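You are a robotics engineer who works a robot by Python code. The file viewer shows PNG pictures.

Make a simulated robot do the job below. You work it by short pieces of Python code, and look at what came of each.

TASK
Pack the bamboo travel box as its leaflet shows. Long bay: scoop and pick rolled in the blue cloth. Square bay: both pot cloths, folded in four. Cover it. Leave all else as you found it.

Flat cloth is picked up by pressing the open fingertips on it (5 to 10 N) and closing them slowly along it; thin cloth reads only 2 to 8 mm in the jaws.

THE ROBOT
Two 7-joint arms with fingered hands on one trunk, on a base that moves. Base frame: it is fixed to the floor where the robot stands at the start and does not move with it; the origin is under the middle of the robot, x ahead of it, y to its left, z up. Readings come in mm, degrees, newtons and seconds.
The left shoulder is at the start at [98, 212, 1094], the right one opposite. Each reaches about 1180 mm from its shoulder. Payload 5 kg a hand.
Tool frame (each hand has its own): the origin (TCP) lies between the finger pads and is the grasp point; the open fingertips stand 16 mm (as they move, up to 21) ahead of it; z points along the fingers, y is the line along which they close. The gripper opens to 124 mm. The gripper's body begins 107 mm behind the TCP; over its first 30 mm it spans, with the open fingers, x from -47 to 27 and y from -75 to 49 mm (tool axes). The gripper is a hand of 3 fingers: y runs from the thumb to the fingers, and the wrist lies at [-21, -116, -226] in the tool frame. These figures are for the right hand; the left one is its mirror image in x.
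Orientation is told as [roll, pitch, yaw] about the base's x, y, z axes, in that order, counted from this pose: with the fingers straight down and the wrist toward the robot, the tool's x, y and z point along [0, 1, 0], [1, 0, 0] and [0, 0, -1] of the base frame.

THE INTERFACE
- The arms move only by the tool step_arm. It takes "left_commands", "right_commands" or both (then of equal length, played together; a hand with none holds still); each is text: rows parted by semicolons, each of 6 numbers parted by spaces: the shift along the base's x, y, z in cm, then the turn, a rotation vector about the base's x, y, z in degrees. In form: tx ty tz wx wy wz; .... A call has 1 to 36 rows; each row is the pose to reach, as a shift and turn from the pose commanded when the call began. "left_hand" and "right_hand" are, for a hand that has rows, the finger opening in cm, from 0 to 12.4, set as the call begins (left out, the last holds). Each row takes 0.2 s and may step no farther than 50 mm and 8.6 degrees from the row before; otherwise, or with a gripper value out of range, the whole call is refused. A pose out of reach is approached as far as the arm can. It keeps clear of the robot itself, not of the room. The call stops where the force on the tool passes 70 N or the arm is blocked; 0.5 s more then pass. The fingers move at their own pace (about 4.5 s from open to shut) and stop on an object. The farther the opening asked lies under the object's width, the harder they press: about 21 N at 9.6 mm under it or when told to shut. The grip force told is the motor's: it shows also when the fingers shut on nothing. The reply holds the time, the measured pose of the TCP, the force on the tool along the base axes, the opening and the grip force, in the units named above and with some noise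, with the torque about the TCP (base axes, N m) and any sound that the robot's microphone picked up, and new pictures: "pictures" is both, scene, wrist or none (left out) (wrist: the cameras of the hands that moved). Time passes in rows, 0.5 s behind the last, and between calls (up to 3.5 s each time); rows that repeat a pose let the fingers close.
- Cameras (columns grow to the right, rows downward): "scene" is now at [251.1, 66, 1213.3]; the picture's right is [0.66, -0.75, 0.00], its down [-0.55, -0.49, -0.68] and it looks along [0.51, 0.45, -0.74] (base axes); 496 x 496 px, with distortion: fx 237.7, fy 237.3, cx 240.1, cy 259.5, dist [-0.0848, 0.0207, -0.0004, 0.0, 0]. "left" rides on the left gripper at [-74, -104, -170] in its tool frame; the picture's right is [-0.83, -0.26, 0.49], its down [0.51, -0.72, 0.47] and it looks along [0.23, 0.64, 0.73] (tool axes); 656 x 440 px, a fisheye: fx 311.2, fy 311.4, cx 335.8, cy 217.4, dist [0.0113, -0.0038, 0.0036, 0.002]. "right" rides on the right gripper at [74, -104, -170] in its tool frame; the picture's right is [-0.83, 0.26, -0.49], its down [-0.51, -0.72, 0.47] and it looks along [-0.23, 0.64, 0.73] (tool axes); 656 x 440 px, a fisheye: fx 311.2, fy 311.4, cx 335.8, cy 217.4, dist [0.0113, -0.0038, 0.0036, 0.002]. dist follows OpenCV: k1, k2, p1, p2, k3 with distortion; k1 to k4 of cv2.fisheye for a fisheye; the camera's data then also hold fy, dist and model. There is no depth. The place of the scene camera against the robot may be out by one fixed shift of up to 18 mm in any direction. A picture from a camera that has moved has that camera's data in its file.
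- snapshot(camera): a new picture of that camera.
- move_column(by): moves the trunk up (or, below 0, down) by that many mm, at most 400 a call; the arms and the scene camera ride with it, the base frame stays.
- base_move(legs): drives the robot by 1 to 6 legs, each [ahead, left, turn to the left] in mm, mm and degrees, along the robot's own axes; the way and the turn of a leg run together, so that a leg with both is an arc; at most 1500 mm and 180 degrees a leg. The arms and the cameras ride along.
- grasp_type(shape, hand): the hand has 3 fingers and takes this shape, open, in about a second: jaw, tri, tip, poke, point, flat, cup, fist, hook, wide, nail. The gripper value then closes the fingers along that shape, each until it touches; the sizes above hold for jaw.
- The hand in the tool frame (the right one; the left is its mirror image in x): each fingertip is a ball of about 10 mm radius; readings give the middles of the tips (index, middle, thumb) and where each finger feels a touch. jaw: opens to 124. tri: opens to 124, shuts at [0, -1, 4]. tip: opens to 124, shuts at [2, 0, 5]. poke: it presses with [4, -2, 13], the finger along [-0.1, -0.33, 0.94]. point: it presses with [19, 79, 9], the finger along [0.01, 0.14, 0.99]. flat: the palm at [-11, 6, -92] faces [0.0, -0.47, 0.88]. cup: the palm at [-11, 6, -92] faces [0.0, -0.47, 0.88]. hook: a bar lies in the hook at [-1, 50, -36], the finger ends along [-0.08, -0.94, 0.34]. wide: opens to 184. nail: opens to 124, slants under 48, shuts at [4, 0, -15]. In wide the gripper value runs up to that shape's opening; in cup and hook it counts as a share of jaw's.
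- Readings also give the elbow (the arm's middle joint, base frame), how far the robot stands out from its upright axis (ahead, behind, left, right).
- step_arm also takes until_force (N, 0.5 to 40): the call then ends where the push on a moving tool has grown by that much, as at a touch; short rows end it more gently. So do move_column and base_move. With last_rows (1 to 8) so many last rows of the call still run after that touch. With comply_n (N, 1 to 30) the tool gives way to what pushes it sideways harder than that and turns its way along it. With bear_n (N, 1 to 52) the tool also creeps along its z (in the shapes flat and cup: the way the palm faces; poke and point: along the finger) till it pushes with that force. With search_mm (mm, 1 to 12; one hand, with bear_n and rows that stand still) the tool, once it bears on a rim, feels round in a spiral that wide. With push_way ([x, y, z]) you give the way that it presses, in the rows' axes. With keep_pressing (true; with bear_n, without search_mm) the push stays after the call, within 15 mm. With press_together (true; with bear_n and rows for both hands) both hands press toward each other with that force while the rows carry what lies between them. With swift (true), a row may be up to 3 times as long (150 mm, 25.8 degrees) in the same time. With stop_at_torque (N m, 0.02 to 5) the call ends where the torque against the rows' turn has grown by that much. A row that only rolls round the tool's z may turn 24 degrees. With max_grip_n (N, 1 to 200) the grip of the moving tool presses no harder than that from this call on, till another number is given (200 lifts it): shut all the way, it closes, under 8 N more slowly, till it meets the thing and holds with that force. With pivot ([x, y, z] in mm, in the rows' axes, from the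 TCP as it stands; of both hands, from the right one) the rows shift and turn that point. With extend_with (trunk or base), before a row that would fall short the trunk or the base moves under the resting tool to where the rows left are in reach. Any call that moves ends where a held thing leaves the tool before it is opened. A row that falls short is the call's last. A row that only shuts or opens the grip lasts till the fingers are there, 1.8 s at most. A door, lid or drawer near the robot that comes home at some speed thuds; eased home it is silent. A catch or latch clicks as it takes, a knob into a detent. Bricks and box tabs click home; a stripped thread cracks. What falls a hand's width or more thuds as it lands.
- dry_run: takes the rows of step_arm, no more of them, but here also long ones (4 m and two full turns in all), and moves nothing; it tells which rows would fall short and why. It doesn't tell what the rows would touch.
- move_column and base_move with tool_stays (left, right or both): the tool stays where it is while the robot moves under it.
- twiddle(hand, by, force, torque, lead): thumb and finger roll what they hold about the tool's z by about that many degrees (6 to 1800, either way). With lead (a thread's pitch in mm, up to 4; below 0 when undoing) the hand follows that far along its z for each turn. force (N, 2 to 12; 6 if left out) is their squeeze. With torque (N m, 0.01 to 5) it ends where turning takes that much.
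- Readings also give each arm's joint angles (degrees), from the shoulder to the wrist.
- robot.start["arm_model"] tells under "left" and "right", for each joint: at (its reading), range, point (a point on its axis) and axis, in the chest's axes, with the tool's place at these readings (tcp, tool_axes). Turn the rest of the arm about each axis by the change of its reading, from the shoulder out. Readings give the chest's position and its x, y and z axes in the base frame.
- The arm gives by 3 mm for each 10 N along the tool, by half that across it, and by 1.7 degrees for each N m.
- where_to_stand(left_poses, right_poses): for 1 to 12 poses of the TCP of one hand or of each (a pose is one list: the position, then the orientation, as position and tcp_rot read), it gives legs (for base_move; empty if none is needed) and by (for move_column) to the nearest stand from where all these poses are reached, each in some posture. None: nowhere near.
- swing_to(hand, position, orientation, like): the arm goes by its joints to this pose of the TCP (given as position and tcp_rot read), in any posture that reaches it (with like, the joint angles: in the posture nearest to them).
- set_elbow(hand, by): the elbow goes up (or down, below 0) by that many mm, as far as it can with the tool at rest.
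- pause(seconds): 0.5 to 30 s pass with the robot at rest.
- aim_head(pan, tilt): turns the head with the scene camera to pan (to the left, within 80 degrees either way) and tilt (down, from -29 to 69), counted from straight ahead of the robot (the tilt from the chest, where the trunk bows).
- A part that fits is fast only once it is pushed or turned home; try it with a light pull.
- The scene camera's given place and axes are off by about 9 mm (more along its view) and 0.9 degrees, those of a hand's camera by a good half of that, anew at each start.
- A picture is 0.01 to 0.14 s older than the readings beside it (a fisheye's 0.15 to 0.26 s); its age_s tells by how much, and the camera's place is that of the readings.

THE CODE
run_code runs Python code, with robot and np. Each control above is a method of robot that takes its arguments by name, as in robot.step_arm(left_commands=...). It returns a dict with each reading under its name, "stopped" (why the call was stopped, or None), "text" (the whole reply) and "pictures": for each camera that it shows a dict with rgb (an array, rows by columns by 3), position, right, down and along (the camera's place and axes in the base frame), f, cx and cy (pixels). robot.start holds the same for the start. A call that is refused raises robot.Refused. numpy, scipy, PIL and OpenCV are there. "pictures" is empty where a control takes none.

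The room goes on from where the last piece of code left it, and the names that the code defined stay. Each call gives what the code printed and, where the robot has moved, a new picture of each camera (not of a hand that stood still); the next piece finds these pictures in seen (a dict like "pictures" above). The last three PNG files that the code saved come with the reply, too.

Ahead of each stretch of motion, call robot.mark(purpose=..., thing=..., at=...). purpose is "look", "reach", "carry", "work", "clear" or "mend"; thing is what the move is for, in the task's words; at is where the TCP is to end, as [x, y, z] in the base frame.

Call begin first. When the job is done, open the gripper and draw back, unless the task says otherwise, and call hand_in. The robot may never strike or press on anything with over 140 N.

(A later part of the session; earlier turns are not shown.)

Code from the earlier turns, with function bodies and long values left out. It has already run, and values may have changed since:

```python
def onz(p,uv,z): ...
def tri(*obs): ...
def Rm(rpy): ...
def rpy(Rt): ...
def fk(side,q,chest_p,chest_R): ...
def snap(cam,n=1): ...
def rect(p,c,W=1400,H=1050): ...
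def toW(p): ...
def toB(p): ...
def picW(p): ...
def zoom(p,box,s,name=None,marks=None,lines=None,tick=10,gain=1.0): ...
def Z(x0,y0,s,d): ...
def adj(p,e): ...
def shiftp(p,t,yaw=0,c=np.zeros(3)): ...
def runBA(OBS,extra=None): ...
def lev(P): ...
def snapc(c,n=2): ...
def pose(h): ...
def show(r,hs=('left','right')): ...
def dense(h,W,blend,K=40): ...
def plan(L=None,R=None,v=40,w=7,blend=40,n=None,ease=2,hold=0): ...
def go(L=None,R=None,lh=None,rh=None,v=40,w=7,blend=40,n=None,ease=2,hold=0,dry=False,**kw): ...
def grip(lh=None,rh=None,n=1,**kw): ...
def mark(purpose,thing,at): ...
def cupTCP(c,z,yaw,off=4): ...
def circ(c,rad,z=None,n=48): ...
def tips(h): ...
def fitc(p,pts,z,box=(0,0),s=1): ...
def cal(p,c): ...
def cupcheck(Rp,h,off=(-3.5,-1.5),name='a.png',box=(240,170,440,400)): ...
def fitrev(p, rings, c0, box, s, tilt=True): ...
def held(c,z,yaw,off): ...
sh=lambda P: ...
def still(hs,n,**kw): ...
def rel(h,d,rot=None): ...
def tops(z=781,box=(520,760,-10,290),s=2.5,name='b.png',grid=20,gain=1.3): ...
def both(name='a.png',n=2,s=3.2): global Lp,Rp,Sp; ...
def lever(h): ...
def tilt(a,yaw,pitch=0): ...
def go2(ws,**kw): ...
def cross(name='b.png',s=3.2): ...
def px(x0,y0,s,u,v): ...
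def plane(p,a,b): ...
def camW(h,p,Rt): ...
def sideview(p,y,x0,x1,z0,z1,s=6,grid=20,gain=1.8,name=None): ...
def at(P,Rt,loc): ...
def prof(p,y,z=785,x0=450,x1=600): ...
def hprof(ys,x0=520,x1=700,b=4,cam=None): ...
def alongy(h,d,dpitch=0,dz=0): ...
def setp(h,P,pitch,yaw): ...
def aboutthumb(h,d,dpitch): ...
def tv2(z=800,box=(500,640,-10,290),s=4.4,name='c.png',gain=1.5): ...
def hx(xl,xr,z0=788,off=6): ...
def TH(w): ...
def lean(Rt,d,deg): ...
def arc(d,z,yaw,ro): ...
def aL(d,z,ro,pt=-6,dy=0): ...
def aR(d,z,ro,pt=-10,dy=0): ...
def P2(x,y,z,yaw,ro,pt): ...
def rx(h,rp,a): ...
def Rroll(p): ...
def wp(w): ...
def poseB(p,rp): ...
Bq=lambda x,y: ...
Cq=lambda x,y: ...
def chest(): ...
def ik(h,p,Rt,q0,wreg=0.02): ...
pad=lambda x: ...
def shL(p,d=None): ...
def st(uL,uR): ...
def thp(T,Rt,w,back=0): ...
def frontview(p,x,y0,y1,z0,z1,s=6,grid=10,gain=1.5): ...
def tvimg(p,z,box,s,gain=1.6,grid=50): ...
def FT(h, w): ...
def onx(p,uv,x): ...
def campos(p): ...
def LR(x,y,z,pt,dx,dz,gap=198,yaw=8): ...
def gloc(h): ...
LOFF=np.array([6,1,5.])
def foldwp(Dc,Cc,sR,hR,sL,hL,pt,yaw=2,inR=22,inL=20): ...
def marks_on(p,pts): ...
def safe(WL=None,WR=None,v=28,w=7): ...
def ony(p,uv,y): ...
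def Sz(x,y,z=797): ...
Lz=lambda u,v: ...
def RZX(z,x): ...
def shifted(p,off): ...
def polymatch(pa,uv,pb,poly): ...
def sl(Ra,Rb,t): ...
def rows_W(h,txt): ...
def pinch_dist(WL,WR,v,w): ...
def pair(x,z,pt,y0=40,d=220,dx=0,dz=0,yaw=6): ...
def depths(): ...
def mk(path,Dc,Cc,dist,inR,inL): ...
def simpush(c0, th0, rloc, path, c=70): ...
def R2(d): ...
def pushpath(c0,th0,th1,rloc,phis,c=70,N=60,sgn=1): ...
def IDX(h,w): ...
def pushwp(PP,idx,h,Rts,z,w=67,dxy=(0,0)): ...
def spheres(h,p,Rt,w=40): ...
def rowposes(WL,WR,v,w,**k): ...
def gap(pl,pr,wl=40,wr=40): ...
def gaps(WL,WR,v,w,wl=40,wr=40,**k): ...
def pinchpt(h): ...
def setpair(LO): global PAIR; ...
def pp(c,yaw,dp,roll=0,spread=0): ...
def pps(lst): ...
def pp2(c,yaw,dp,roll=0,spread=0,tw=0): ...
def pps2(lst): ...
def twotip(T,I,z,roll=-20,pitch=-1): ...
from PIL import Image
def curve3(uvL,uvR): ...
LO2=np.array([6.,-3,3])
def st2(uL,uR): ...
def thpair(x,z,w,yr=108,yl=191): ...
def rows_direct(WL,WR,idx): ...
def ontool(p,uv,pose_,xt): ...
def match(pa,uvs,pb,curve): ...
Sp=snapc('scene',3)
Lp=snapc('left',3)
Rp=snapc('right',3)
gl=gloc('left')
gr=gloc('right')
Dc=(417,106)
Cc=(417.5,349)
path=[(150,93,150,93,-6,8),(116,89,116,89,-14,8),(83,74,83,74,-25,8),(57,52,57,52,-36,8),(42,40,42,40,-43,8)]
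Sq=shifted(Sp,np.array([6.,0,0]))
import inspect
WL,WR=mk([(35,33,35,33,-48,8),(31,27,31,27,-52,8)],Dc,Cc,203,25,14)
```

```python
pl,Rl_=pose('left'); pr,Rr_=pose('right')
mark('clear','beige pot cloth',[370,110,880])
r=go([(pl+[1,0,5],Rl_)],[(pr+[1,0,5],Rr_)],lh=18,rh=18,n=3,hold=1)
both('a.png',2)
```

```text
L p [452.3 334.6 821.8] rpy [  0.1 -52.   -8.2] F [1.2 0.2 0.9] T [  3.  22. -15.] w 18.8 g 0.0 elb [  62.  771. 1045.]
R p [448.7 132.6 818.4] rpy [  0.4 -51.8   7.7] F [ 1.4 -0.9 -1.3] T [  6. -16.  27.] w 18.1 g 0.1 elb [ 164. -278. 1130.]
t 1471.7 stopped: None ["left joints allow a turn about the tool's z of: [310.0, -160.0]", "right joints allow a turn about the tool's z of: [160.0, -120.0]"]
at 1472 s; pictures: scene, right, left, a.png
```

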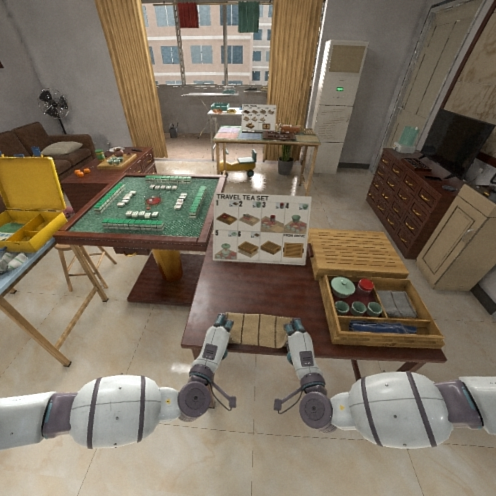

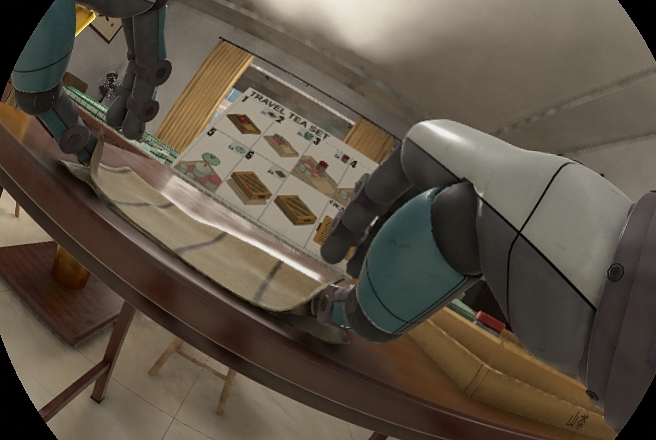

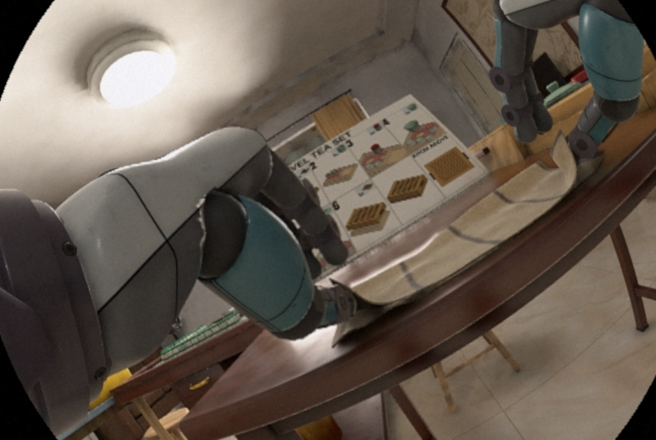

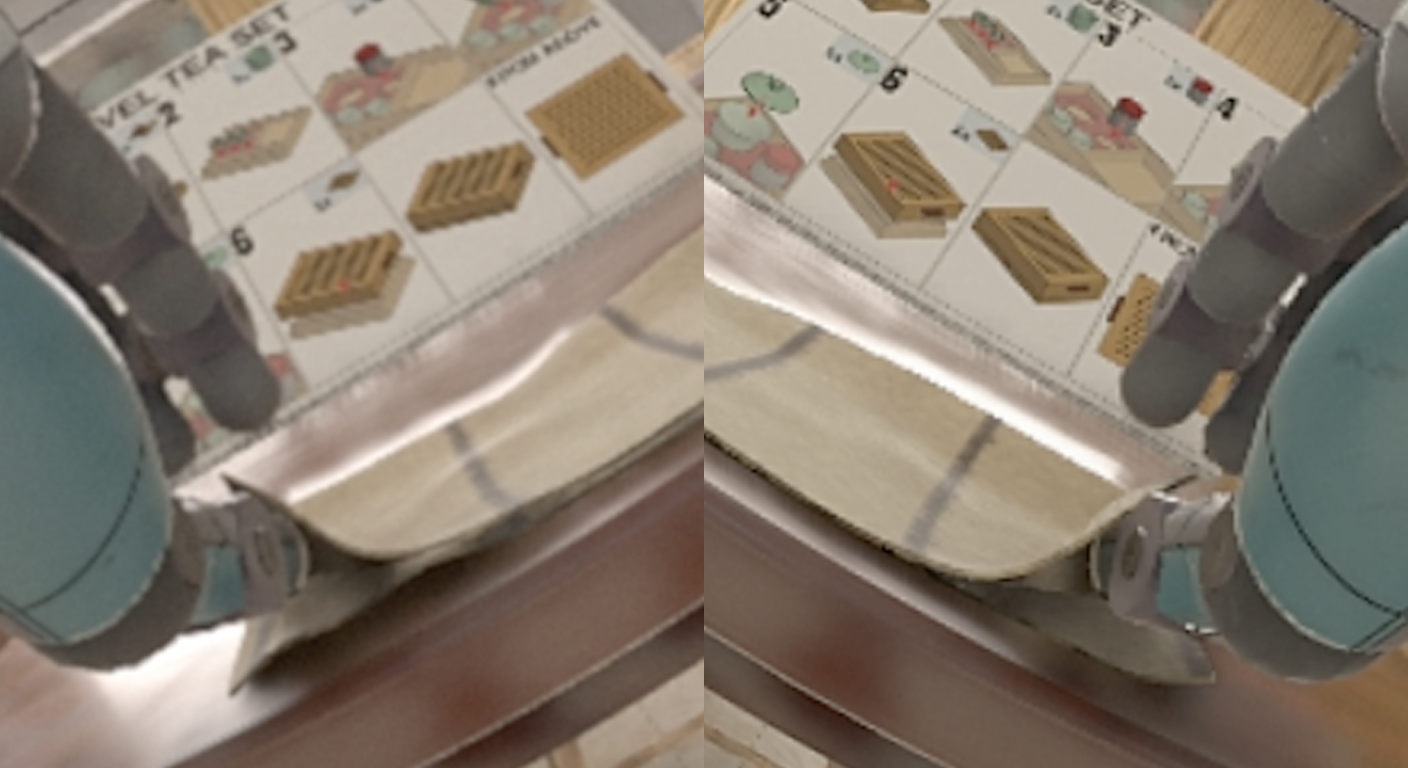

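```python
pl,Rl_=pose('left'); pr,Rr_=pose('right')
WL=[(pl+[-40,0,4],Rl_),[335,410,880,0,-36,-16]]
WR=[(pr+[-40,0,4],Rr_),[375,140,880,0,-25,15]]
print(gaps(WL,WR,[12,25],7,18,18))
if safe(WL,WR,[12,25],7):
    r=go(WL,WR,v=[12,25],blend=15)
both('a.png',3)
Sq=shifted(Sp,np.array([6.,0,0]))
Image.fromarray(tvimg(Sq,783,(380,620,60,400),3,gain=1.3)).save('b.png')
```

```text
[(62, 0, 0), (62, 0, 0), (62, 0, 0), (64, 0, 0), (69, 0, 0), (91, 0, 0), (115, 0, 0), (138, 0, 0), (161, 0, 0), (179, 0, 0), (184, 0, 0)]
L p [335.5 410.  880.5] rpy [  0.3 -36.1 -15.9] F [1.2 0.3 0.9] T [  3.  25. -16.] w 18.8 g 0.2 elb [   3.  882. 1166.]
R p [374.8 139.5 879.6] rpy [  0.  -25.4  14.9] F [ 1.  -0.2 -1. ] T [ 7. -2. 12.] w 18.9 g 0.1 elb [ 159. -334. 1220.]
t 1474.4 stopped: None ["left joints allow a turn about the tool's z of: [90.0, -140.0]", "right joints allow a turn about the tool's z of: [70.0, -80.0]"]
at 1474 s; pictures: scene, right, left, a.png, b.png
```

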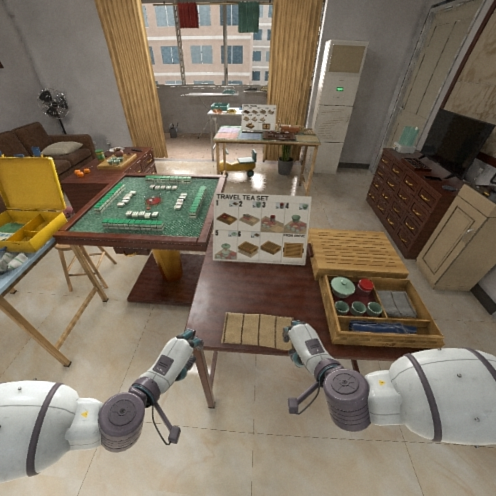

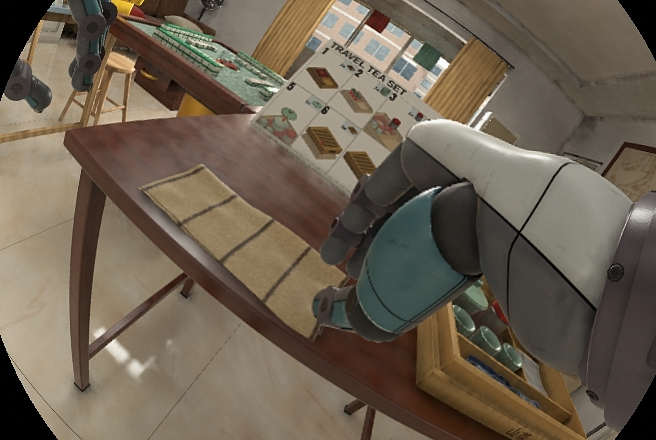

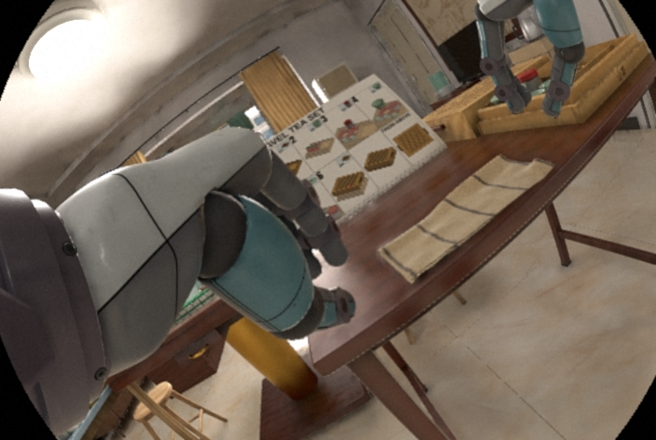

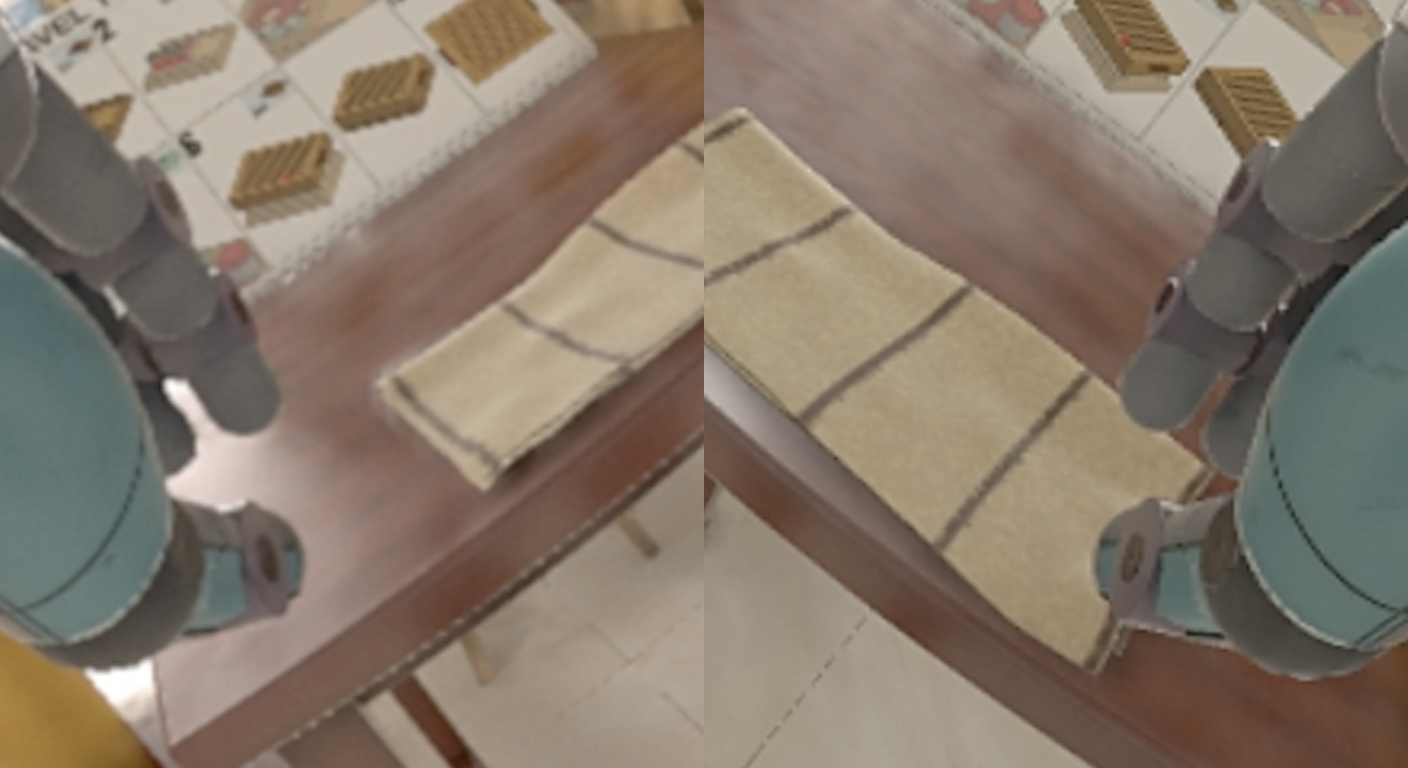

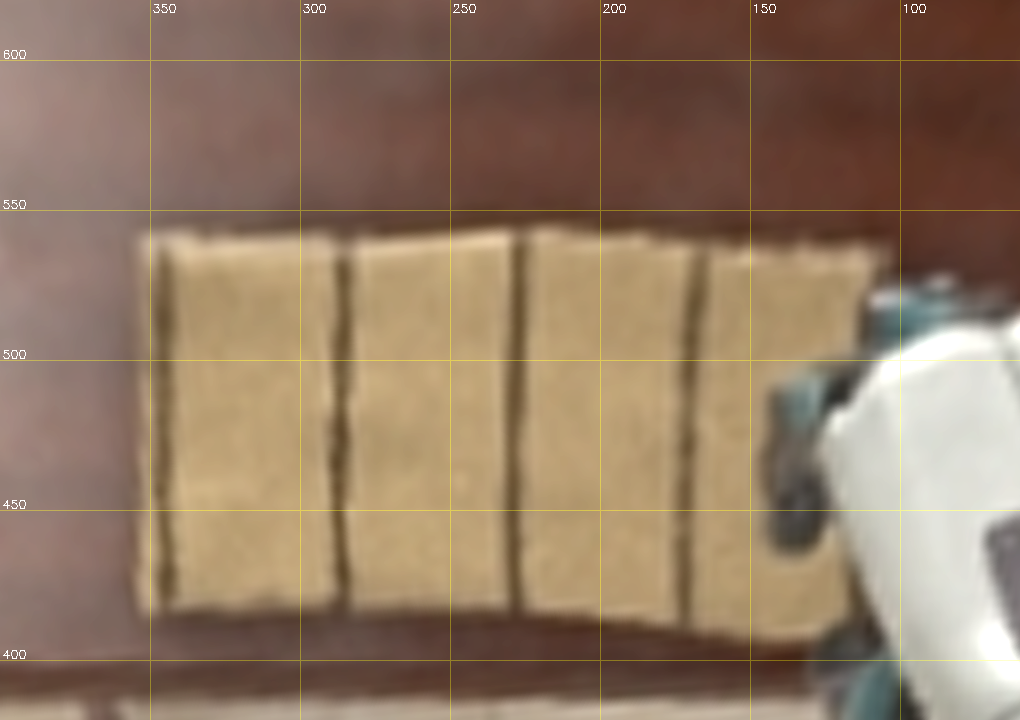

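```python
a=tvimg(Rp,783,(380,580,70,390),3,gain=1.3); b=tvimg(shifted(Lp,LOFF) if False else Lp,783+5,(386,586,71,391),3,gain=1.3)
Image.fromarray(np.vstack([a,b])).save('b.png')
```

```text
at 1474 s; pictures: b.png
```

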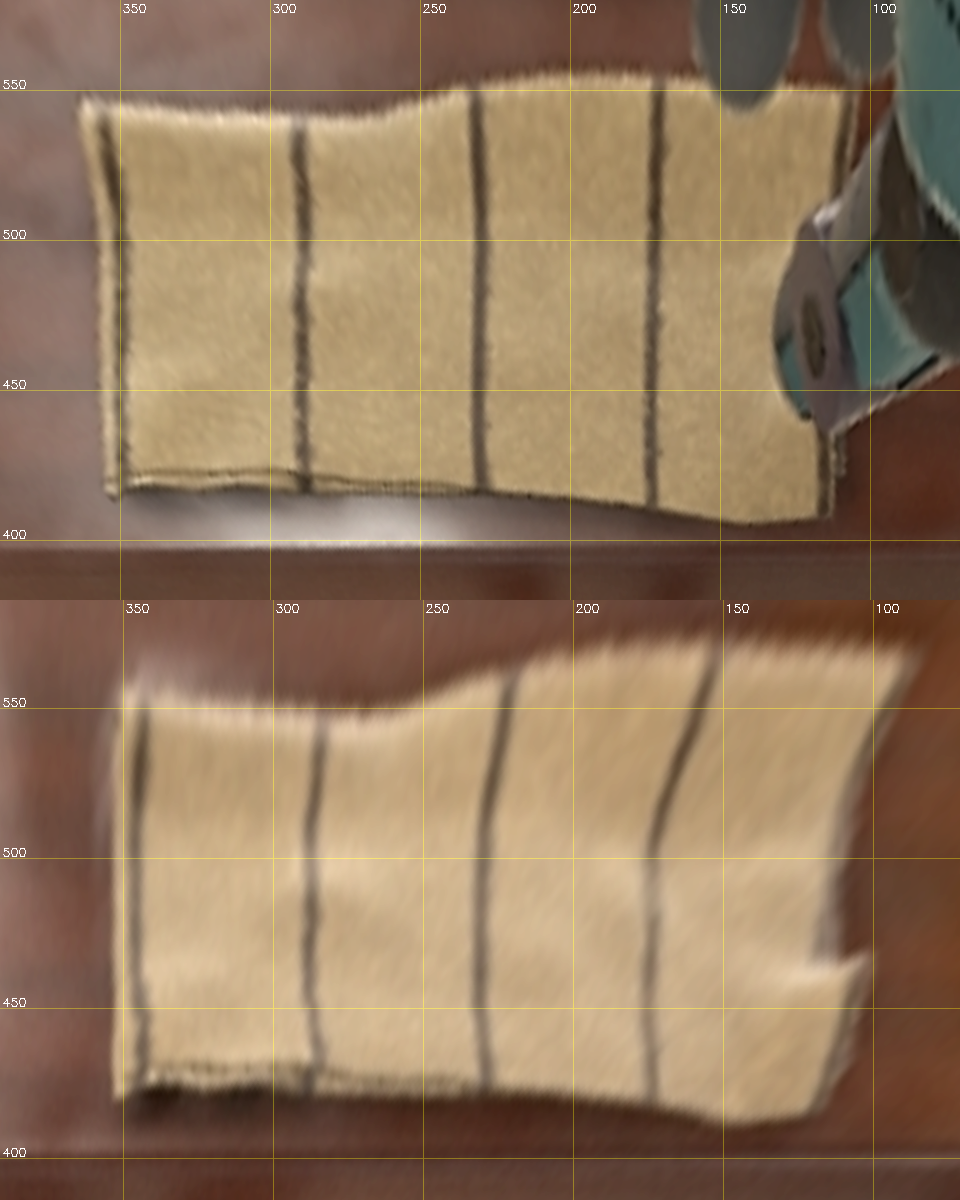

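```python
Lp=snapc('left',6); Rp=snapc('right',4)
a=zoom(Lp,(460,130,580,220),8,gain=1.3,tick=0); b=zoom(Rp,(250,260,370,350),8,gain=1.3,tick=0)
Image.fromarray(np.vstack([a,b])).save('b.png')
```

```text
at 1474 s; pictures: b.png
```

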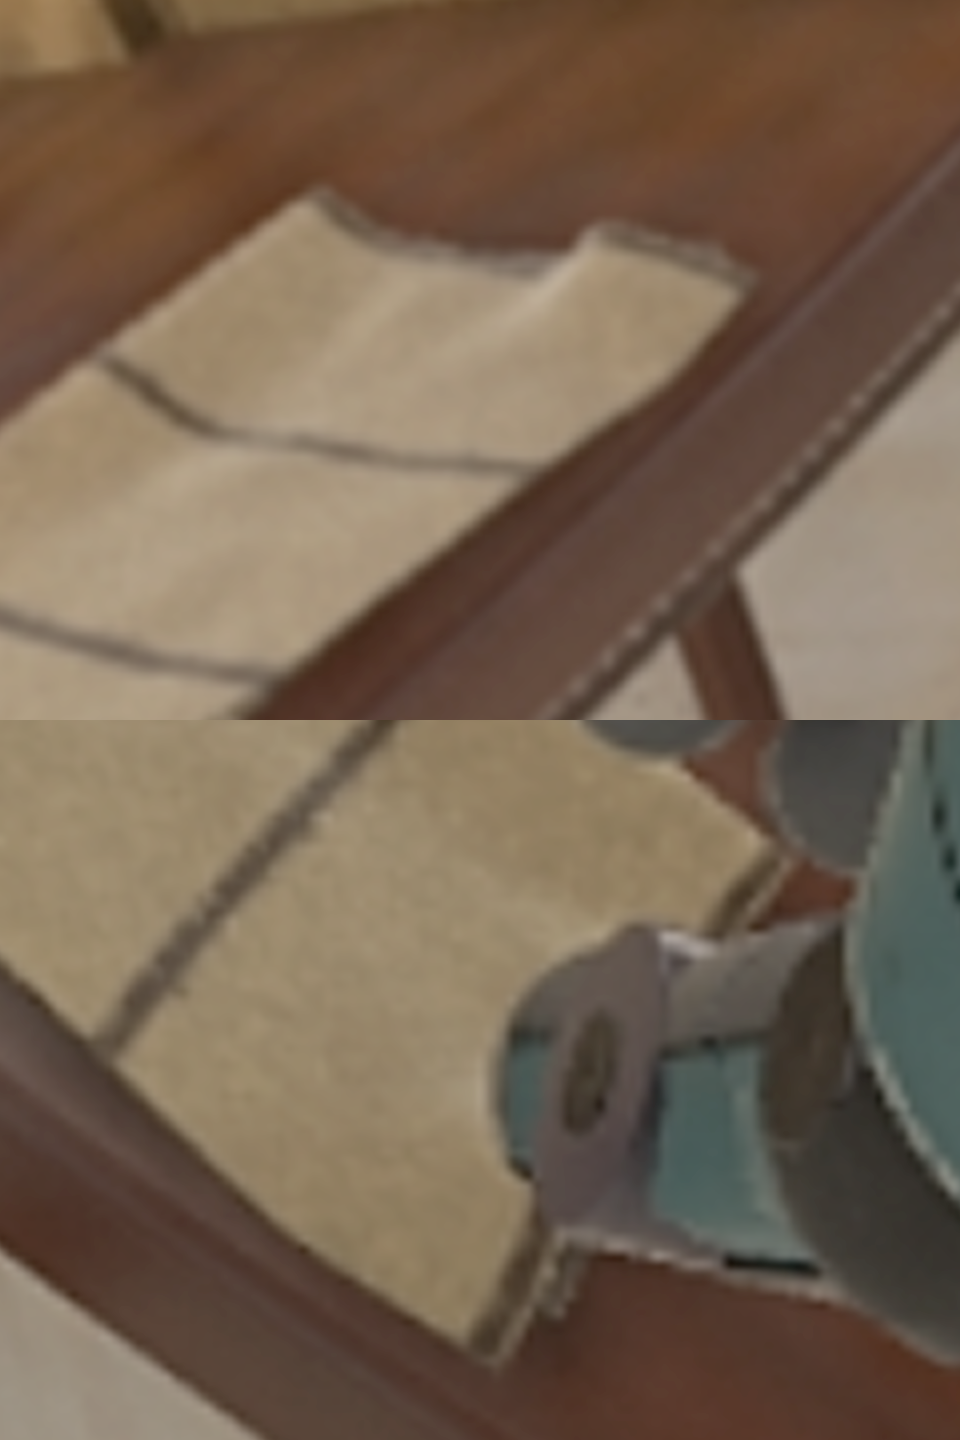

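```python
WR=[[440,200,868,0,-8,60],[476,229,812,0,-1.2,88]]
print(gaps([pose('left')]*2,WR,25,5,18,124))
if safe(None,WR,25,5):
    mark('reach','beige pot cloth',[476,229,795])
    r=go(None,WR,rh=124,v=25,w=5,blend=30)
    print(tips('right').round())
```

```text
[(185, 0, 0), (191, 0, 0), (200, 0, 0), (202, 8, 8), (194, 8, 7), (187, 8, 7), (180, 8, 7), (173, 8, 7), (167, 9, 8), (161, 9, 8), (155, 9, 8), (149, 9, 8), (143, 9, 7), (136, 9, 7), (131, 9, 7), (127, 9, 7), (125, 9, 7), (124, 9, 7)]
R p [476.3 229.1 812.2] rpy [-0.2 -0.9 88.3] F [ 0.4  0.5 -0.5] T [-5.  7.  6.] w 118.0 g 0.2 elb [ 353. -113. 1392.]
t 1478.4 stopped: None ["right joints allow a turn about the tool's z of: [190.0, -350.0]"]
[[471. 299. 809.]
 [494. 299. 808.]
 [474. 158. 809.]]
at 1478 s; pictures: scene, right
```

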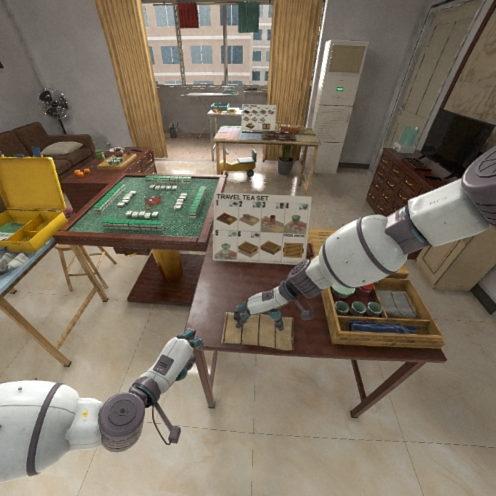

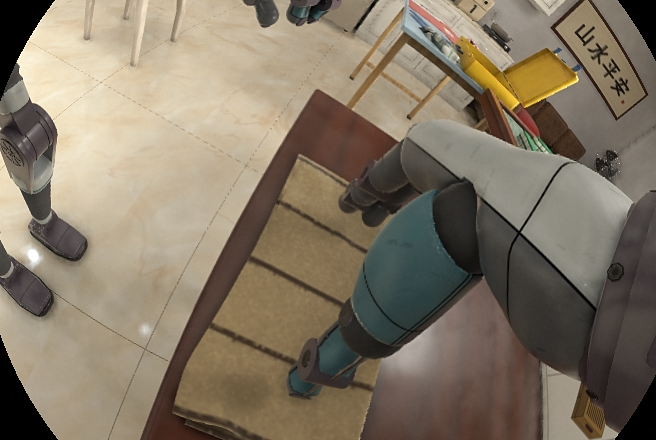

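```python
mark('work','beige pot cloth',[492,229,795])
p,Rr_=pose('right')
r=go(None,[([476,229,790],Rr_)],v=5,ease=1,until_force=3,rh=124)
z0=pose('right')[0][2]; print(tips('right').round())
WR=[[488,229,z0,0,-1.2,66],[501,229,z0,0,-1.2,44],[503,229,z0,0,-1.2,22],[492,229,z0,0,-1.2,-1]]
print(gaps([pose('left')]*4,WR,8,4,18,124)); print(safe(None,WR,8,4))
```

```text
R p [475.2 229.4 793.4] rpy [-0.2 -0.9 88.2] F [0.3 0.4 0.5] T [-3.  9.  7.] w 118.0 g 0.0 elb [ 353. -113. 1374.]
t 1480.3 stopped: stopped in row 6 (right hand): the force on the tool changed by as much as was asked; the commanded pose now lies on the row's line, as far along as the tool got ["right joints allow a turn about the tool's z of: [190.0, -290.0]", "stopped in row 6 (right hand): the force on the tool changed by as much as was asked; the commanded pose now lies on the row's line, as far along as the tool got"]
[[470. 299. 791.]
 [493. 301. 790.]
 [473. 156. 790.]]
[(127, 9, 7), (132, 9, 7), (139, 9, 7), (146, 9, 7), (153, 9, 7), (161, 9, 7), (168, 9, 7), (176, 9, 7), (181, 9, 6), (180, 7, 0), (172, 7, 0), (164, 7, 0), (155, 7, 0), (147, 7, 0), (139, 7, 0), (130, 7, 0), (122, 7, 0), (115, 7, 0), (107, 7, 0), (100, 7, 0), (93, 7, 0), (87, 7, 0), (82, 7, 0), (78, 7, 0), (77, 7, 0)]
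True
at 1480 s; pictures: scene, right
```

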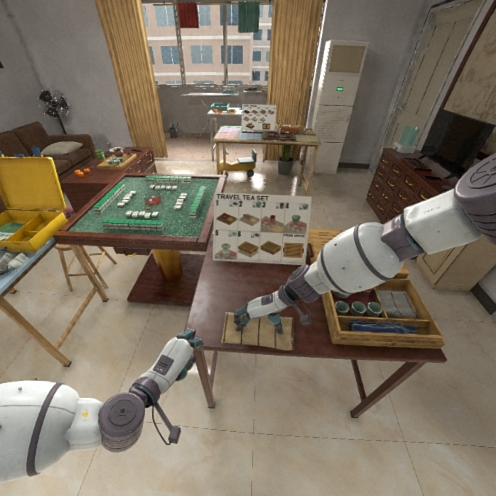

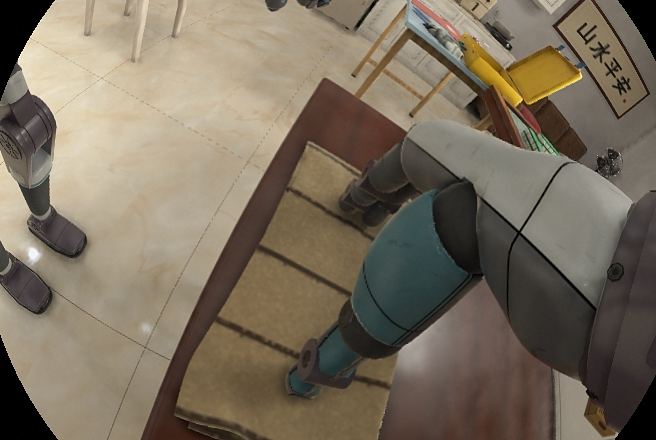

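```python
r=go(None,WR,v=8,w=4,blend=10,bear_n=6,push_way=[0,0,-1])
print(tips('right').round())
Rp=snapc('right',2); Sp=snapc('scene',2); Lp=snapc('left',2); Sq=shifted(Sp,np.array([6.,0,0]))
Image.fromarray(np.hstack([tvimg(Sq,783,(340,660,130,330),3,gain=1.3),tvimg(Rp,783,(340,660,130,330),3,gain=1.3)])).save('b.png')
```

```text
R p [492.6 228.9 793.7] rpy [ 0.3 -1.1 -0.6] F [ 1.5 -0.7  6.3] T [-13.  40.  10.] w 111.5 g 0.2 elb [ 313. -166. 1248.]
t 1485.6 stopped: None ["right joints allow a turn about the tool's z of: [100.0, -360.0]"]
[[562. 236. 791.]
 [564. 213. 791.]
 [426. 229. 791.]]
at 1487 s; pictures: scene, right, b.png
```

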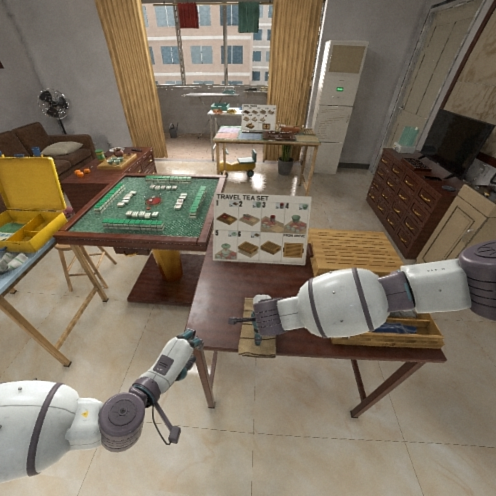

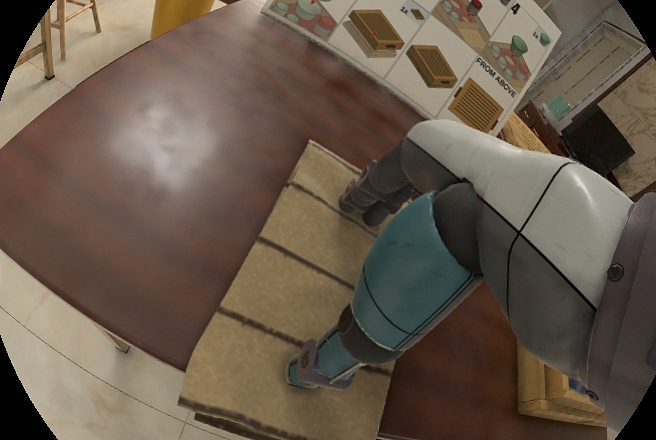

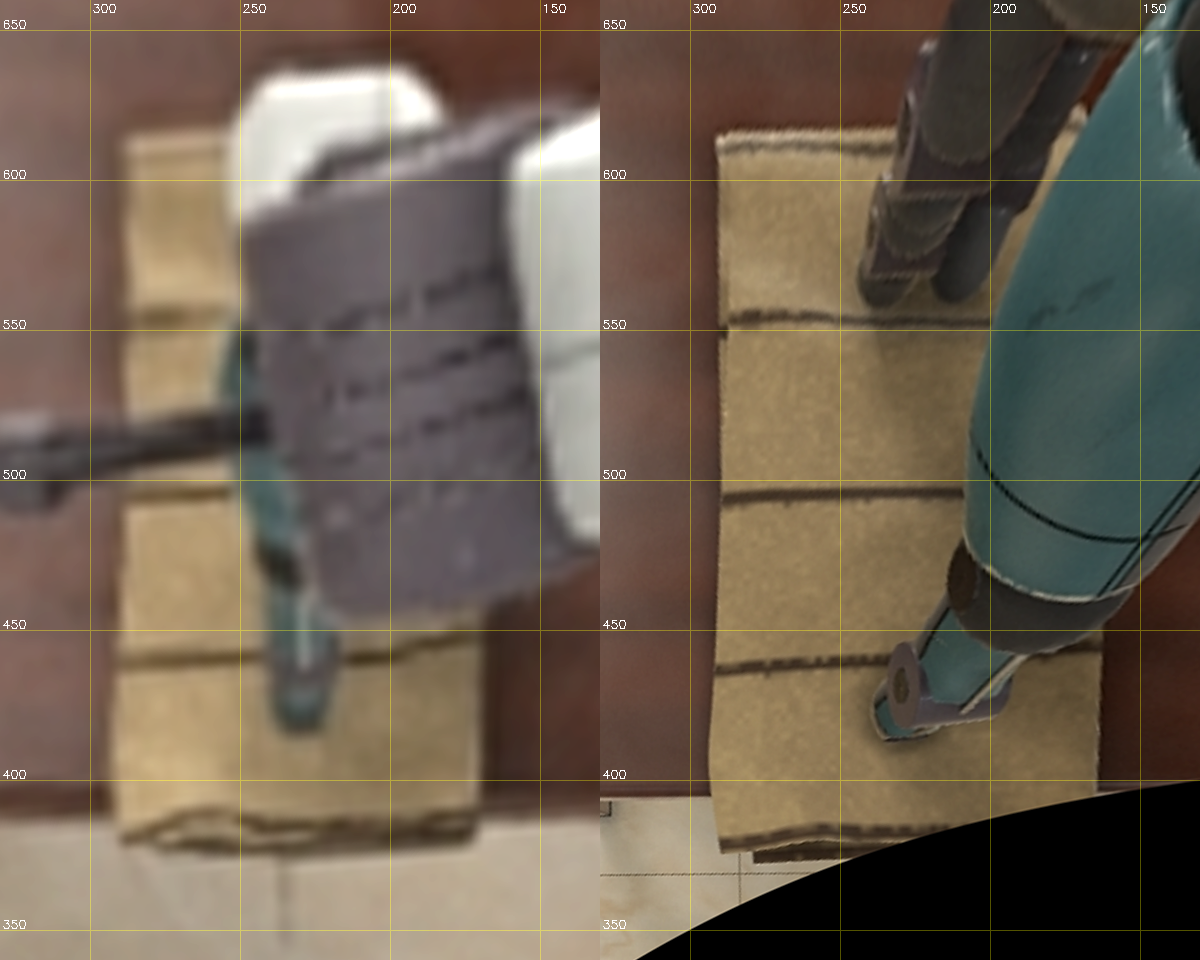

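```python
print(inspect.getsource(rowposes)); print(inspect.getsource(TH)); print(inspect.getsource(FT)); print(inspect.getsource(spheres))
RL=Rm([0,-77,-21]); RR=Rm([0,-77,21])
yr,yl=187,271
fin=(at(np.array([387,yl,787.])+LO2,RL,(0,0,4)),at([387,yr,787.],RR,(0,0,4)))
print([f_[0].round() for f_ in fin])
for f_,w_ in ((fin[1],44),(fin[1],0)):
    print('thumb',(f_[0]+f_[1]@TH(w_)).round(),'finger',(f_[0]+f_[1]@FT(w_)).round())
print(gap(fin[0],fin[1],44,44))
```

```text
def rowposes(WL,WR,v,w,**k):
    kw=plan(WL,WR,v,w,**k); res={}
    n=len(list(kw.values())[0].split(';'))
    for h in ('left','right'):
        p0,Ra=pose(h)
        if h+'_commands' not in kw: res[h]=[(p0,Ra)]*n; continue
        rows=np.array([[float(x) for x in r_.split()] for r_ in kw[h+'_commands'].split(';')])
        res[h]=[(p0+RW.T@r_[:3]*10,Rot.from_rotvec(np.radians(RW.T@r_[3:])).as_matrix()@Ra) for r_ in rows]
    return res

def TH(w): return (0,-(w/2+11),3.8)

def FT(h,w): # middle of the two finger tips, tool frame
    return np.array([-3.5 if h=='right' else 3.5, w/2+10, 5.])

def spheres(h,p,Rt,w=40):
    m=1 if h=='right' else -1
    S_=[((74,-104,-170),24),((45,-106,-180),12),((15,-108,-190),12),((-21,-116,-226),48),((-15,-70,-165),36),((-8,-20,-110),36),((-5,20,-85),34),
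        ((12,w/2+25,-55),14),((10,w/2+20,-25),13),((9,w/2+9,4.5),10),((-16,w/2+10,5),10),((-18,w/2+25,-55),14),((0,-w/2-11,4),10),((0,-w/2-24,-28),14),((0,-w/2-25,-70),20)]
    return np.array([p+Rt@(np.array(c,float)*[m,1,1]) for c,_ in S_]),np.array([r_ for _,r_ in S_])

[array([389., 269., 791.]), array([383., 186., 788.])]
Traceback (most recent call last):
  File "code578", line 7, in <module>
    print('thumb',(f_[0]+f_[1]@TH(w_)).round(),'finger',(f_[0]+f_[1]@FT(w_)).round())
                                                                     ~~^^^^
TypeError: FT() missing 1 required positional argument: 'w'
at 1487 s; pictures: none, as the robot has not moved
```

```python
def backh(f_,d,dz=0):
    u=f_[1][:,2].copy(); u[2]=0; u/=np.linalg.norm(u); return (f_[0]-d*u+[0,0,dz],f_[1])
preL,preR=backh(fin[0],50),backh(fin[1],50)
p,Rr_=pose('right'); pl,Rl_=pose('left')
WR=[(p+[0,0,24],Rr_),[420,200,862,0,-25,8],[335,172,835,0,-58,18],preR]
WL=[(pl+[0,-3,-2],Rl_),[333,385,862,0,-48,-18],[335,335,825,0,-64,-20],preL]
v=[14,30,30,20]
print(gaps(WL,WR,v,6,44,80))
res=rowposes(WL,WR,v,6)
for a in res['right']: print((a[0]+a[1]@TH(110)).round(),(a[0]+a[1]@TH(44)).round(),a[0].round())
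print(safe(WL,WR,v,6))
```

```text
[(70, 7, 0), (72, 7, 0), (73, 7, 0), (71, 7, 0), (74, 7, 0), (85, 7, 0), (96, 6, 0), (106, 6, 0), (117, 6, 0), (119, 0, 0), (113, 0, 0), (109, 0, 0), (107, 0, 0), (102, 0, 0), (92, 0, 0), (80, 0, 0), (71, 0, 0), (68, 0, 0)]
[427. 230. 792.] [460. 229. 793.] [493. 229. 797.]
[427. 230. 802.] [460. 229. 803.] [493. 229. 807.]
[420. 227. 813.] [453. 227. 814.] [486. 226. 818.]
[411. 221. 816.] [444. 222. 820.] [476. 222. 827.]
[398. 214. 820.] [431. 215. 826.] [462. 217. 836.]
[384. 205. 824.] [415. 208. 833.] [446. 210. 846.]
[370. 197. 824.] [400. 200. 837.] [429. 204. 853.]
[357. 190. 821.] [386. 194. 836.] [413. 198. 855.]
[347. 184. 815.] [375. 189. 833.] [400. 193. 854.]
[337. 179. 807.] [363. 184. 828.] [386. 189. 851.]
[328. 174. 798.] [351. 179. 821.] [372. 184. 847.]
[320. 170. 789.] [341. 175. 814.] [359. 180. 842.]
[315. 166. 780.] [334. 172. 807.] [349. 176. 836.]
[313. 164. 769.] [328. 169. 797.] [341. 173. 828.]
[314. 163. 754.] [326. 167. 784.] [336. 170. 816.]
[320. 163. 738.] [330. 167. 769.] [336. 169. 802.]
[325. 164. 727.] [332. 166. 758.] [337. 168. 791.]
[326. 164. 723.] [333. 166. 755.] [337. 168. 788.]
True
at 1489 s; pictures: scene
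```

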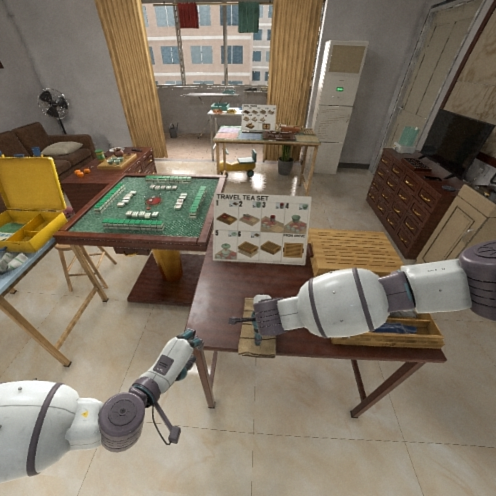

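```python
mark('reach','beige pot cloth',fin[1][0])
r=go(None,WR[:1],n=3,ease=1)
v=[30,30,20]
if safe(WL[1:],WR[1:],v,6):
    r=go(WL[1:],WR[1:],lh=44,rh=44,v=v,w=6)
print(tips('left').round(),tips('right').round())
both('a.png',3)
Sq=shifted(Sp,np.array([6.,0,0]))
Image.fromarray(tvimg(Sq,783,(340,660,130,330),3,gain=1.3)).save('b.png')
```

```text
R p [491.9 228.9 815.3] rpy [ 0.2 -1.3 -1.1] F [ 0.6  0.4 -0.4] T [-6.  6.  1.] w 117.4 g 0.0 elb [ 316. -169. 1262.]
t 1490.4 stopped: None ["right joints allow a turn about the tool's z of: [100.0, -360.0]"]
L p [341.7 287.2 791.1] rpy [  0.2 -76.9 -21.2] F [1.2 0.4 1.6] T [ 11.  19. -28.] w 42.4 g 0.0 elb [ 23. 734. 999.]
R p [336.8 167.2 788.7] rpy [ -0.4 -77.   21.2] F [ 2.  -1.  -0.9] T [ -1. -21.  38.] w 43.2 g 0.0 elb [ 126. -238. 1054.]
t 1494.3 stopped: None ["left joints allow a turn about the tool's z of: [90.0, -70.0]", "right joints allow a turn about the tool's z of: [60.0, -250.0]"]
[[350. 274. 821.]
 [358. 297. 820.]
 [338. 288. 758.]] [[344. 180. 819.]
 [353. 157. 819.]
 [333. 166. 757.]]
at 1494 s; pictures: scene, right, left, a.png, b.png
```

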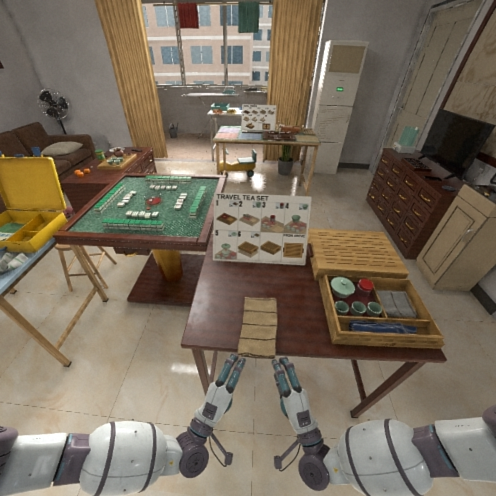

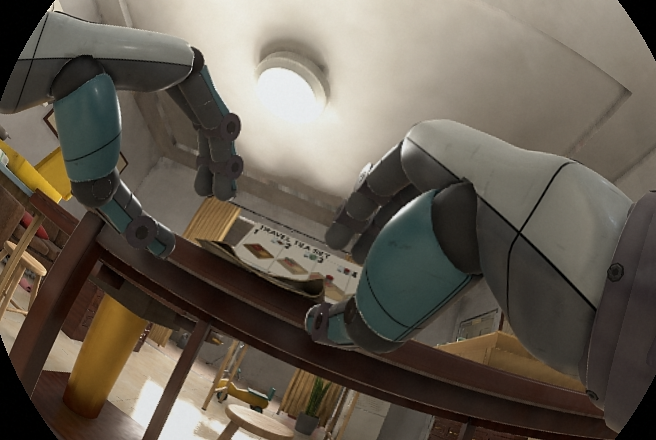

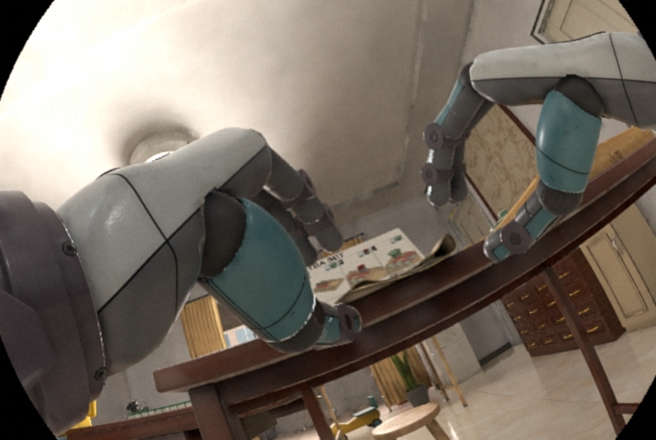

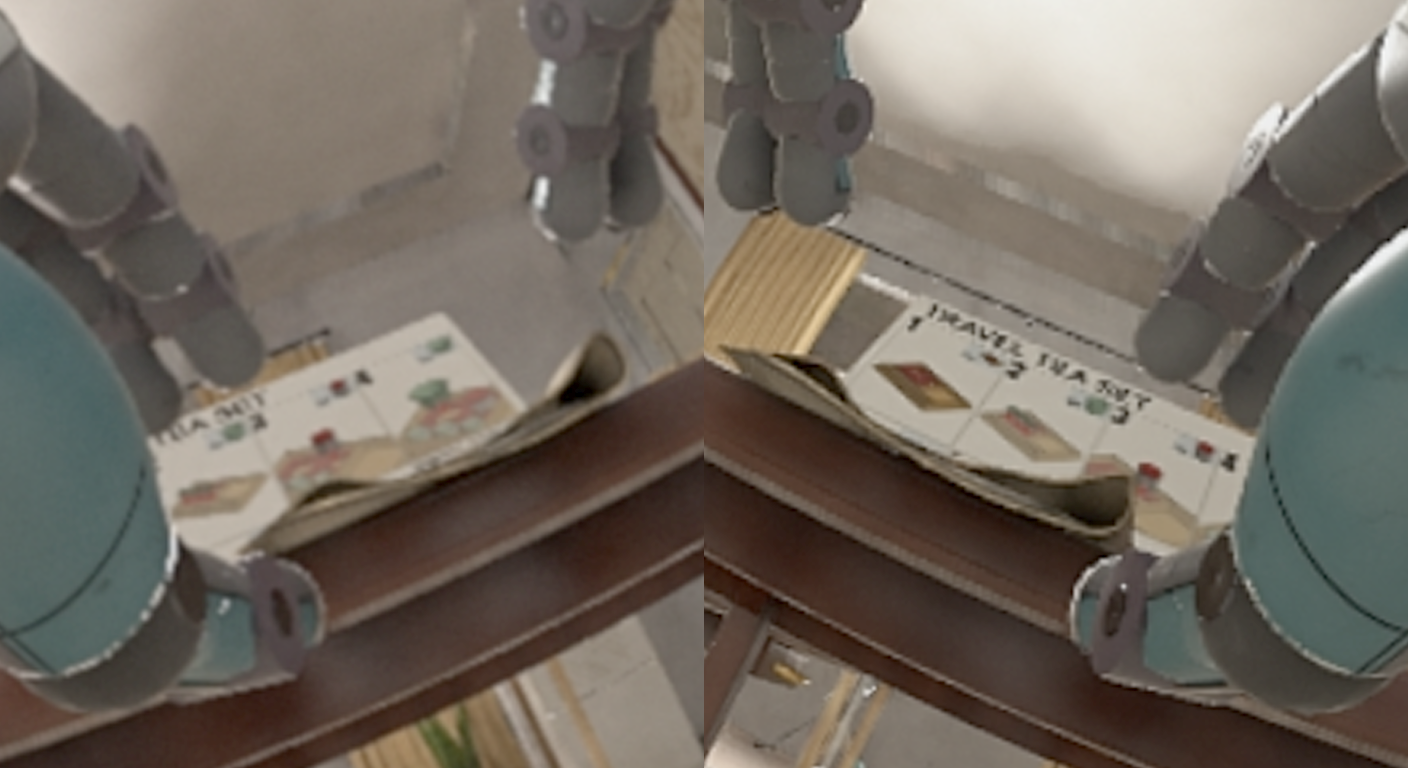

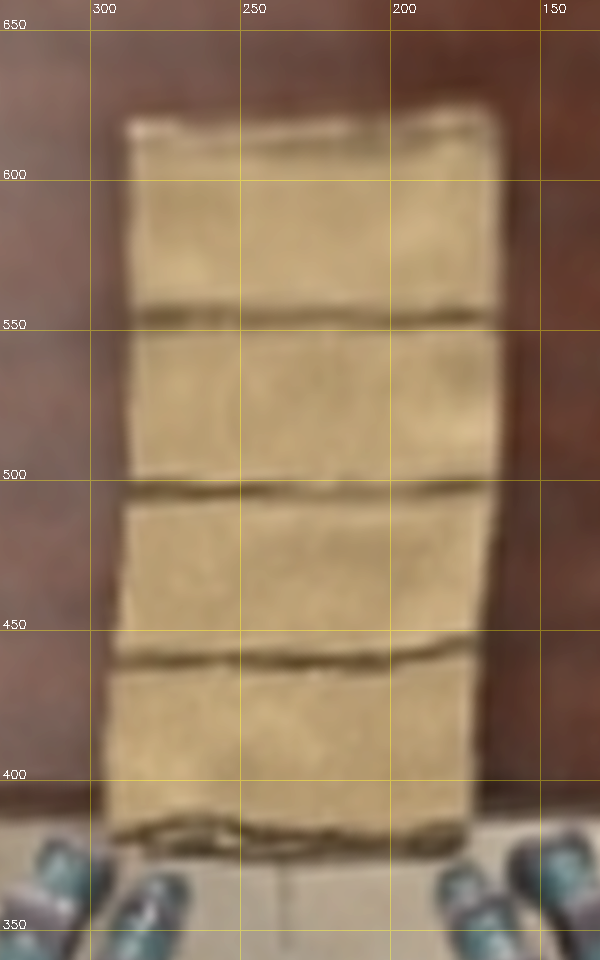

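```python
Lp=snapc('left',5); Rp=snapc('right',5)
a=zoom(Lp,(325,220,475,315),8,gain=1.7,tick=10); b=zoom(Rp,(185,220,335,315),8,gain=1.7,tick=10)
Image.fromarray(np.vstack([a,b])).save('b.png')
```

```text
at 1494 s; pictures: b.png
```

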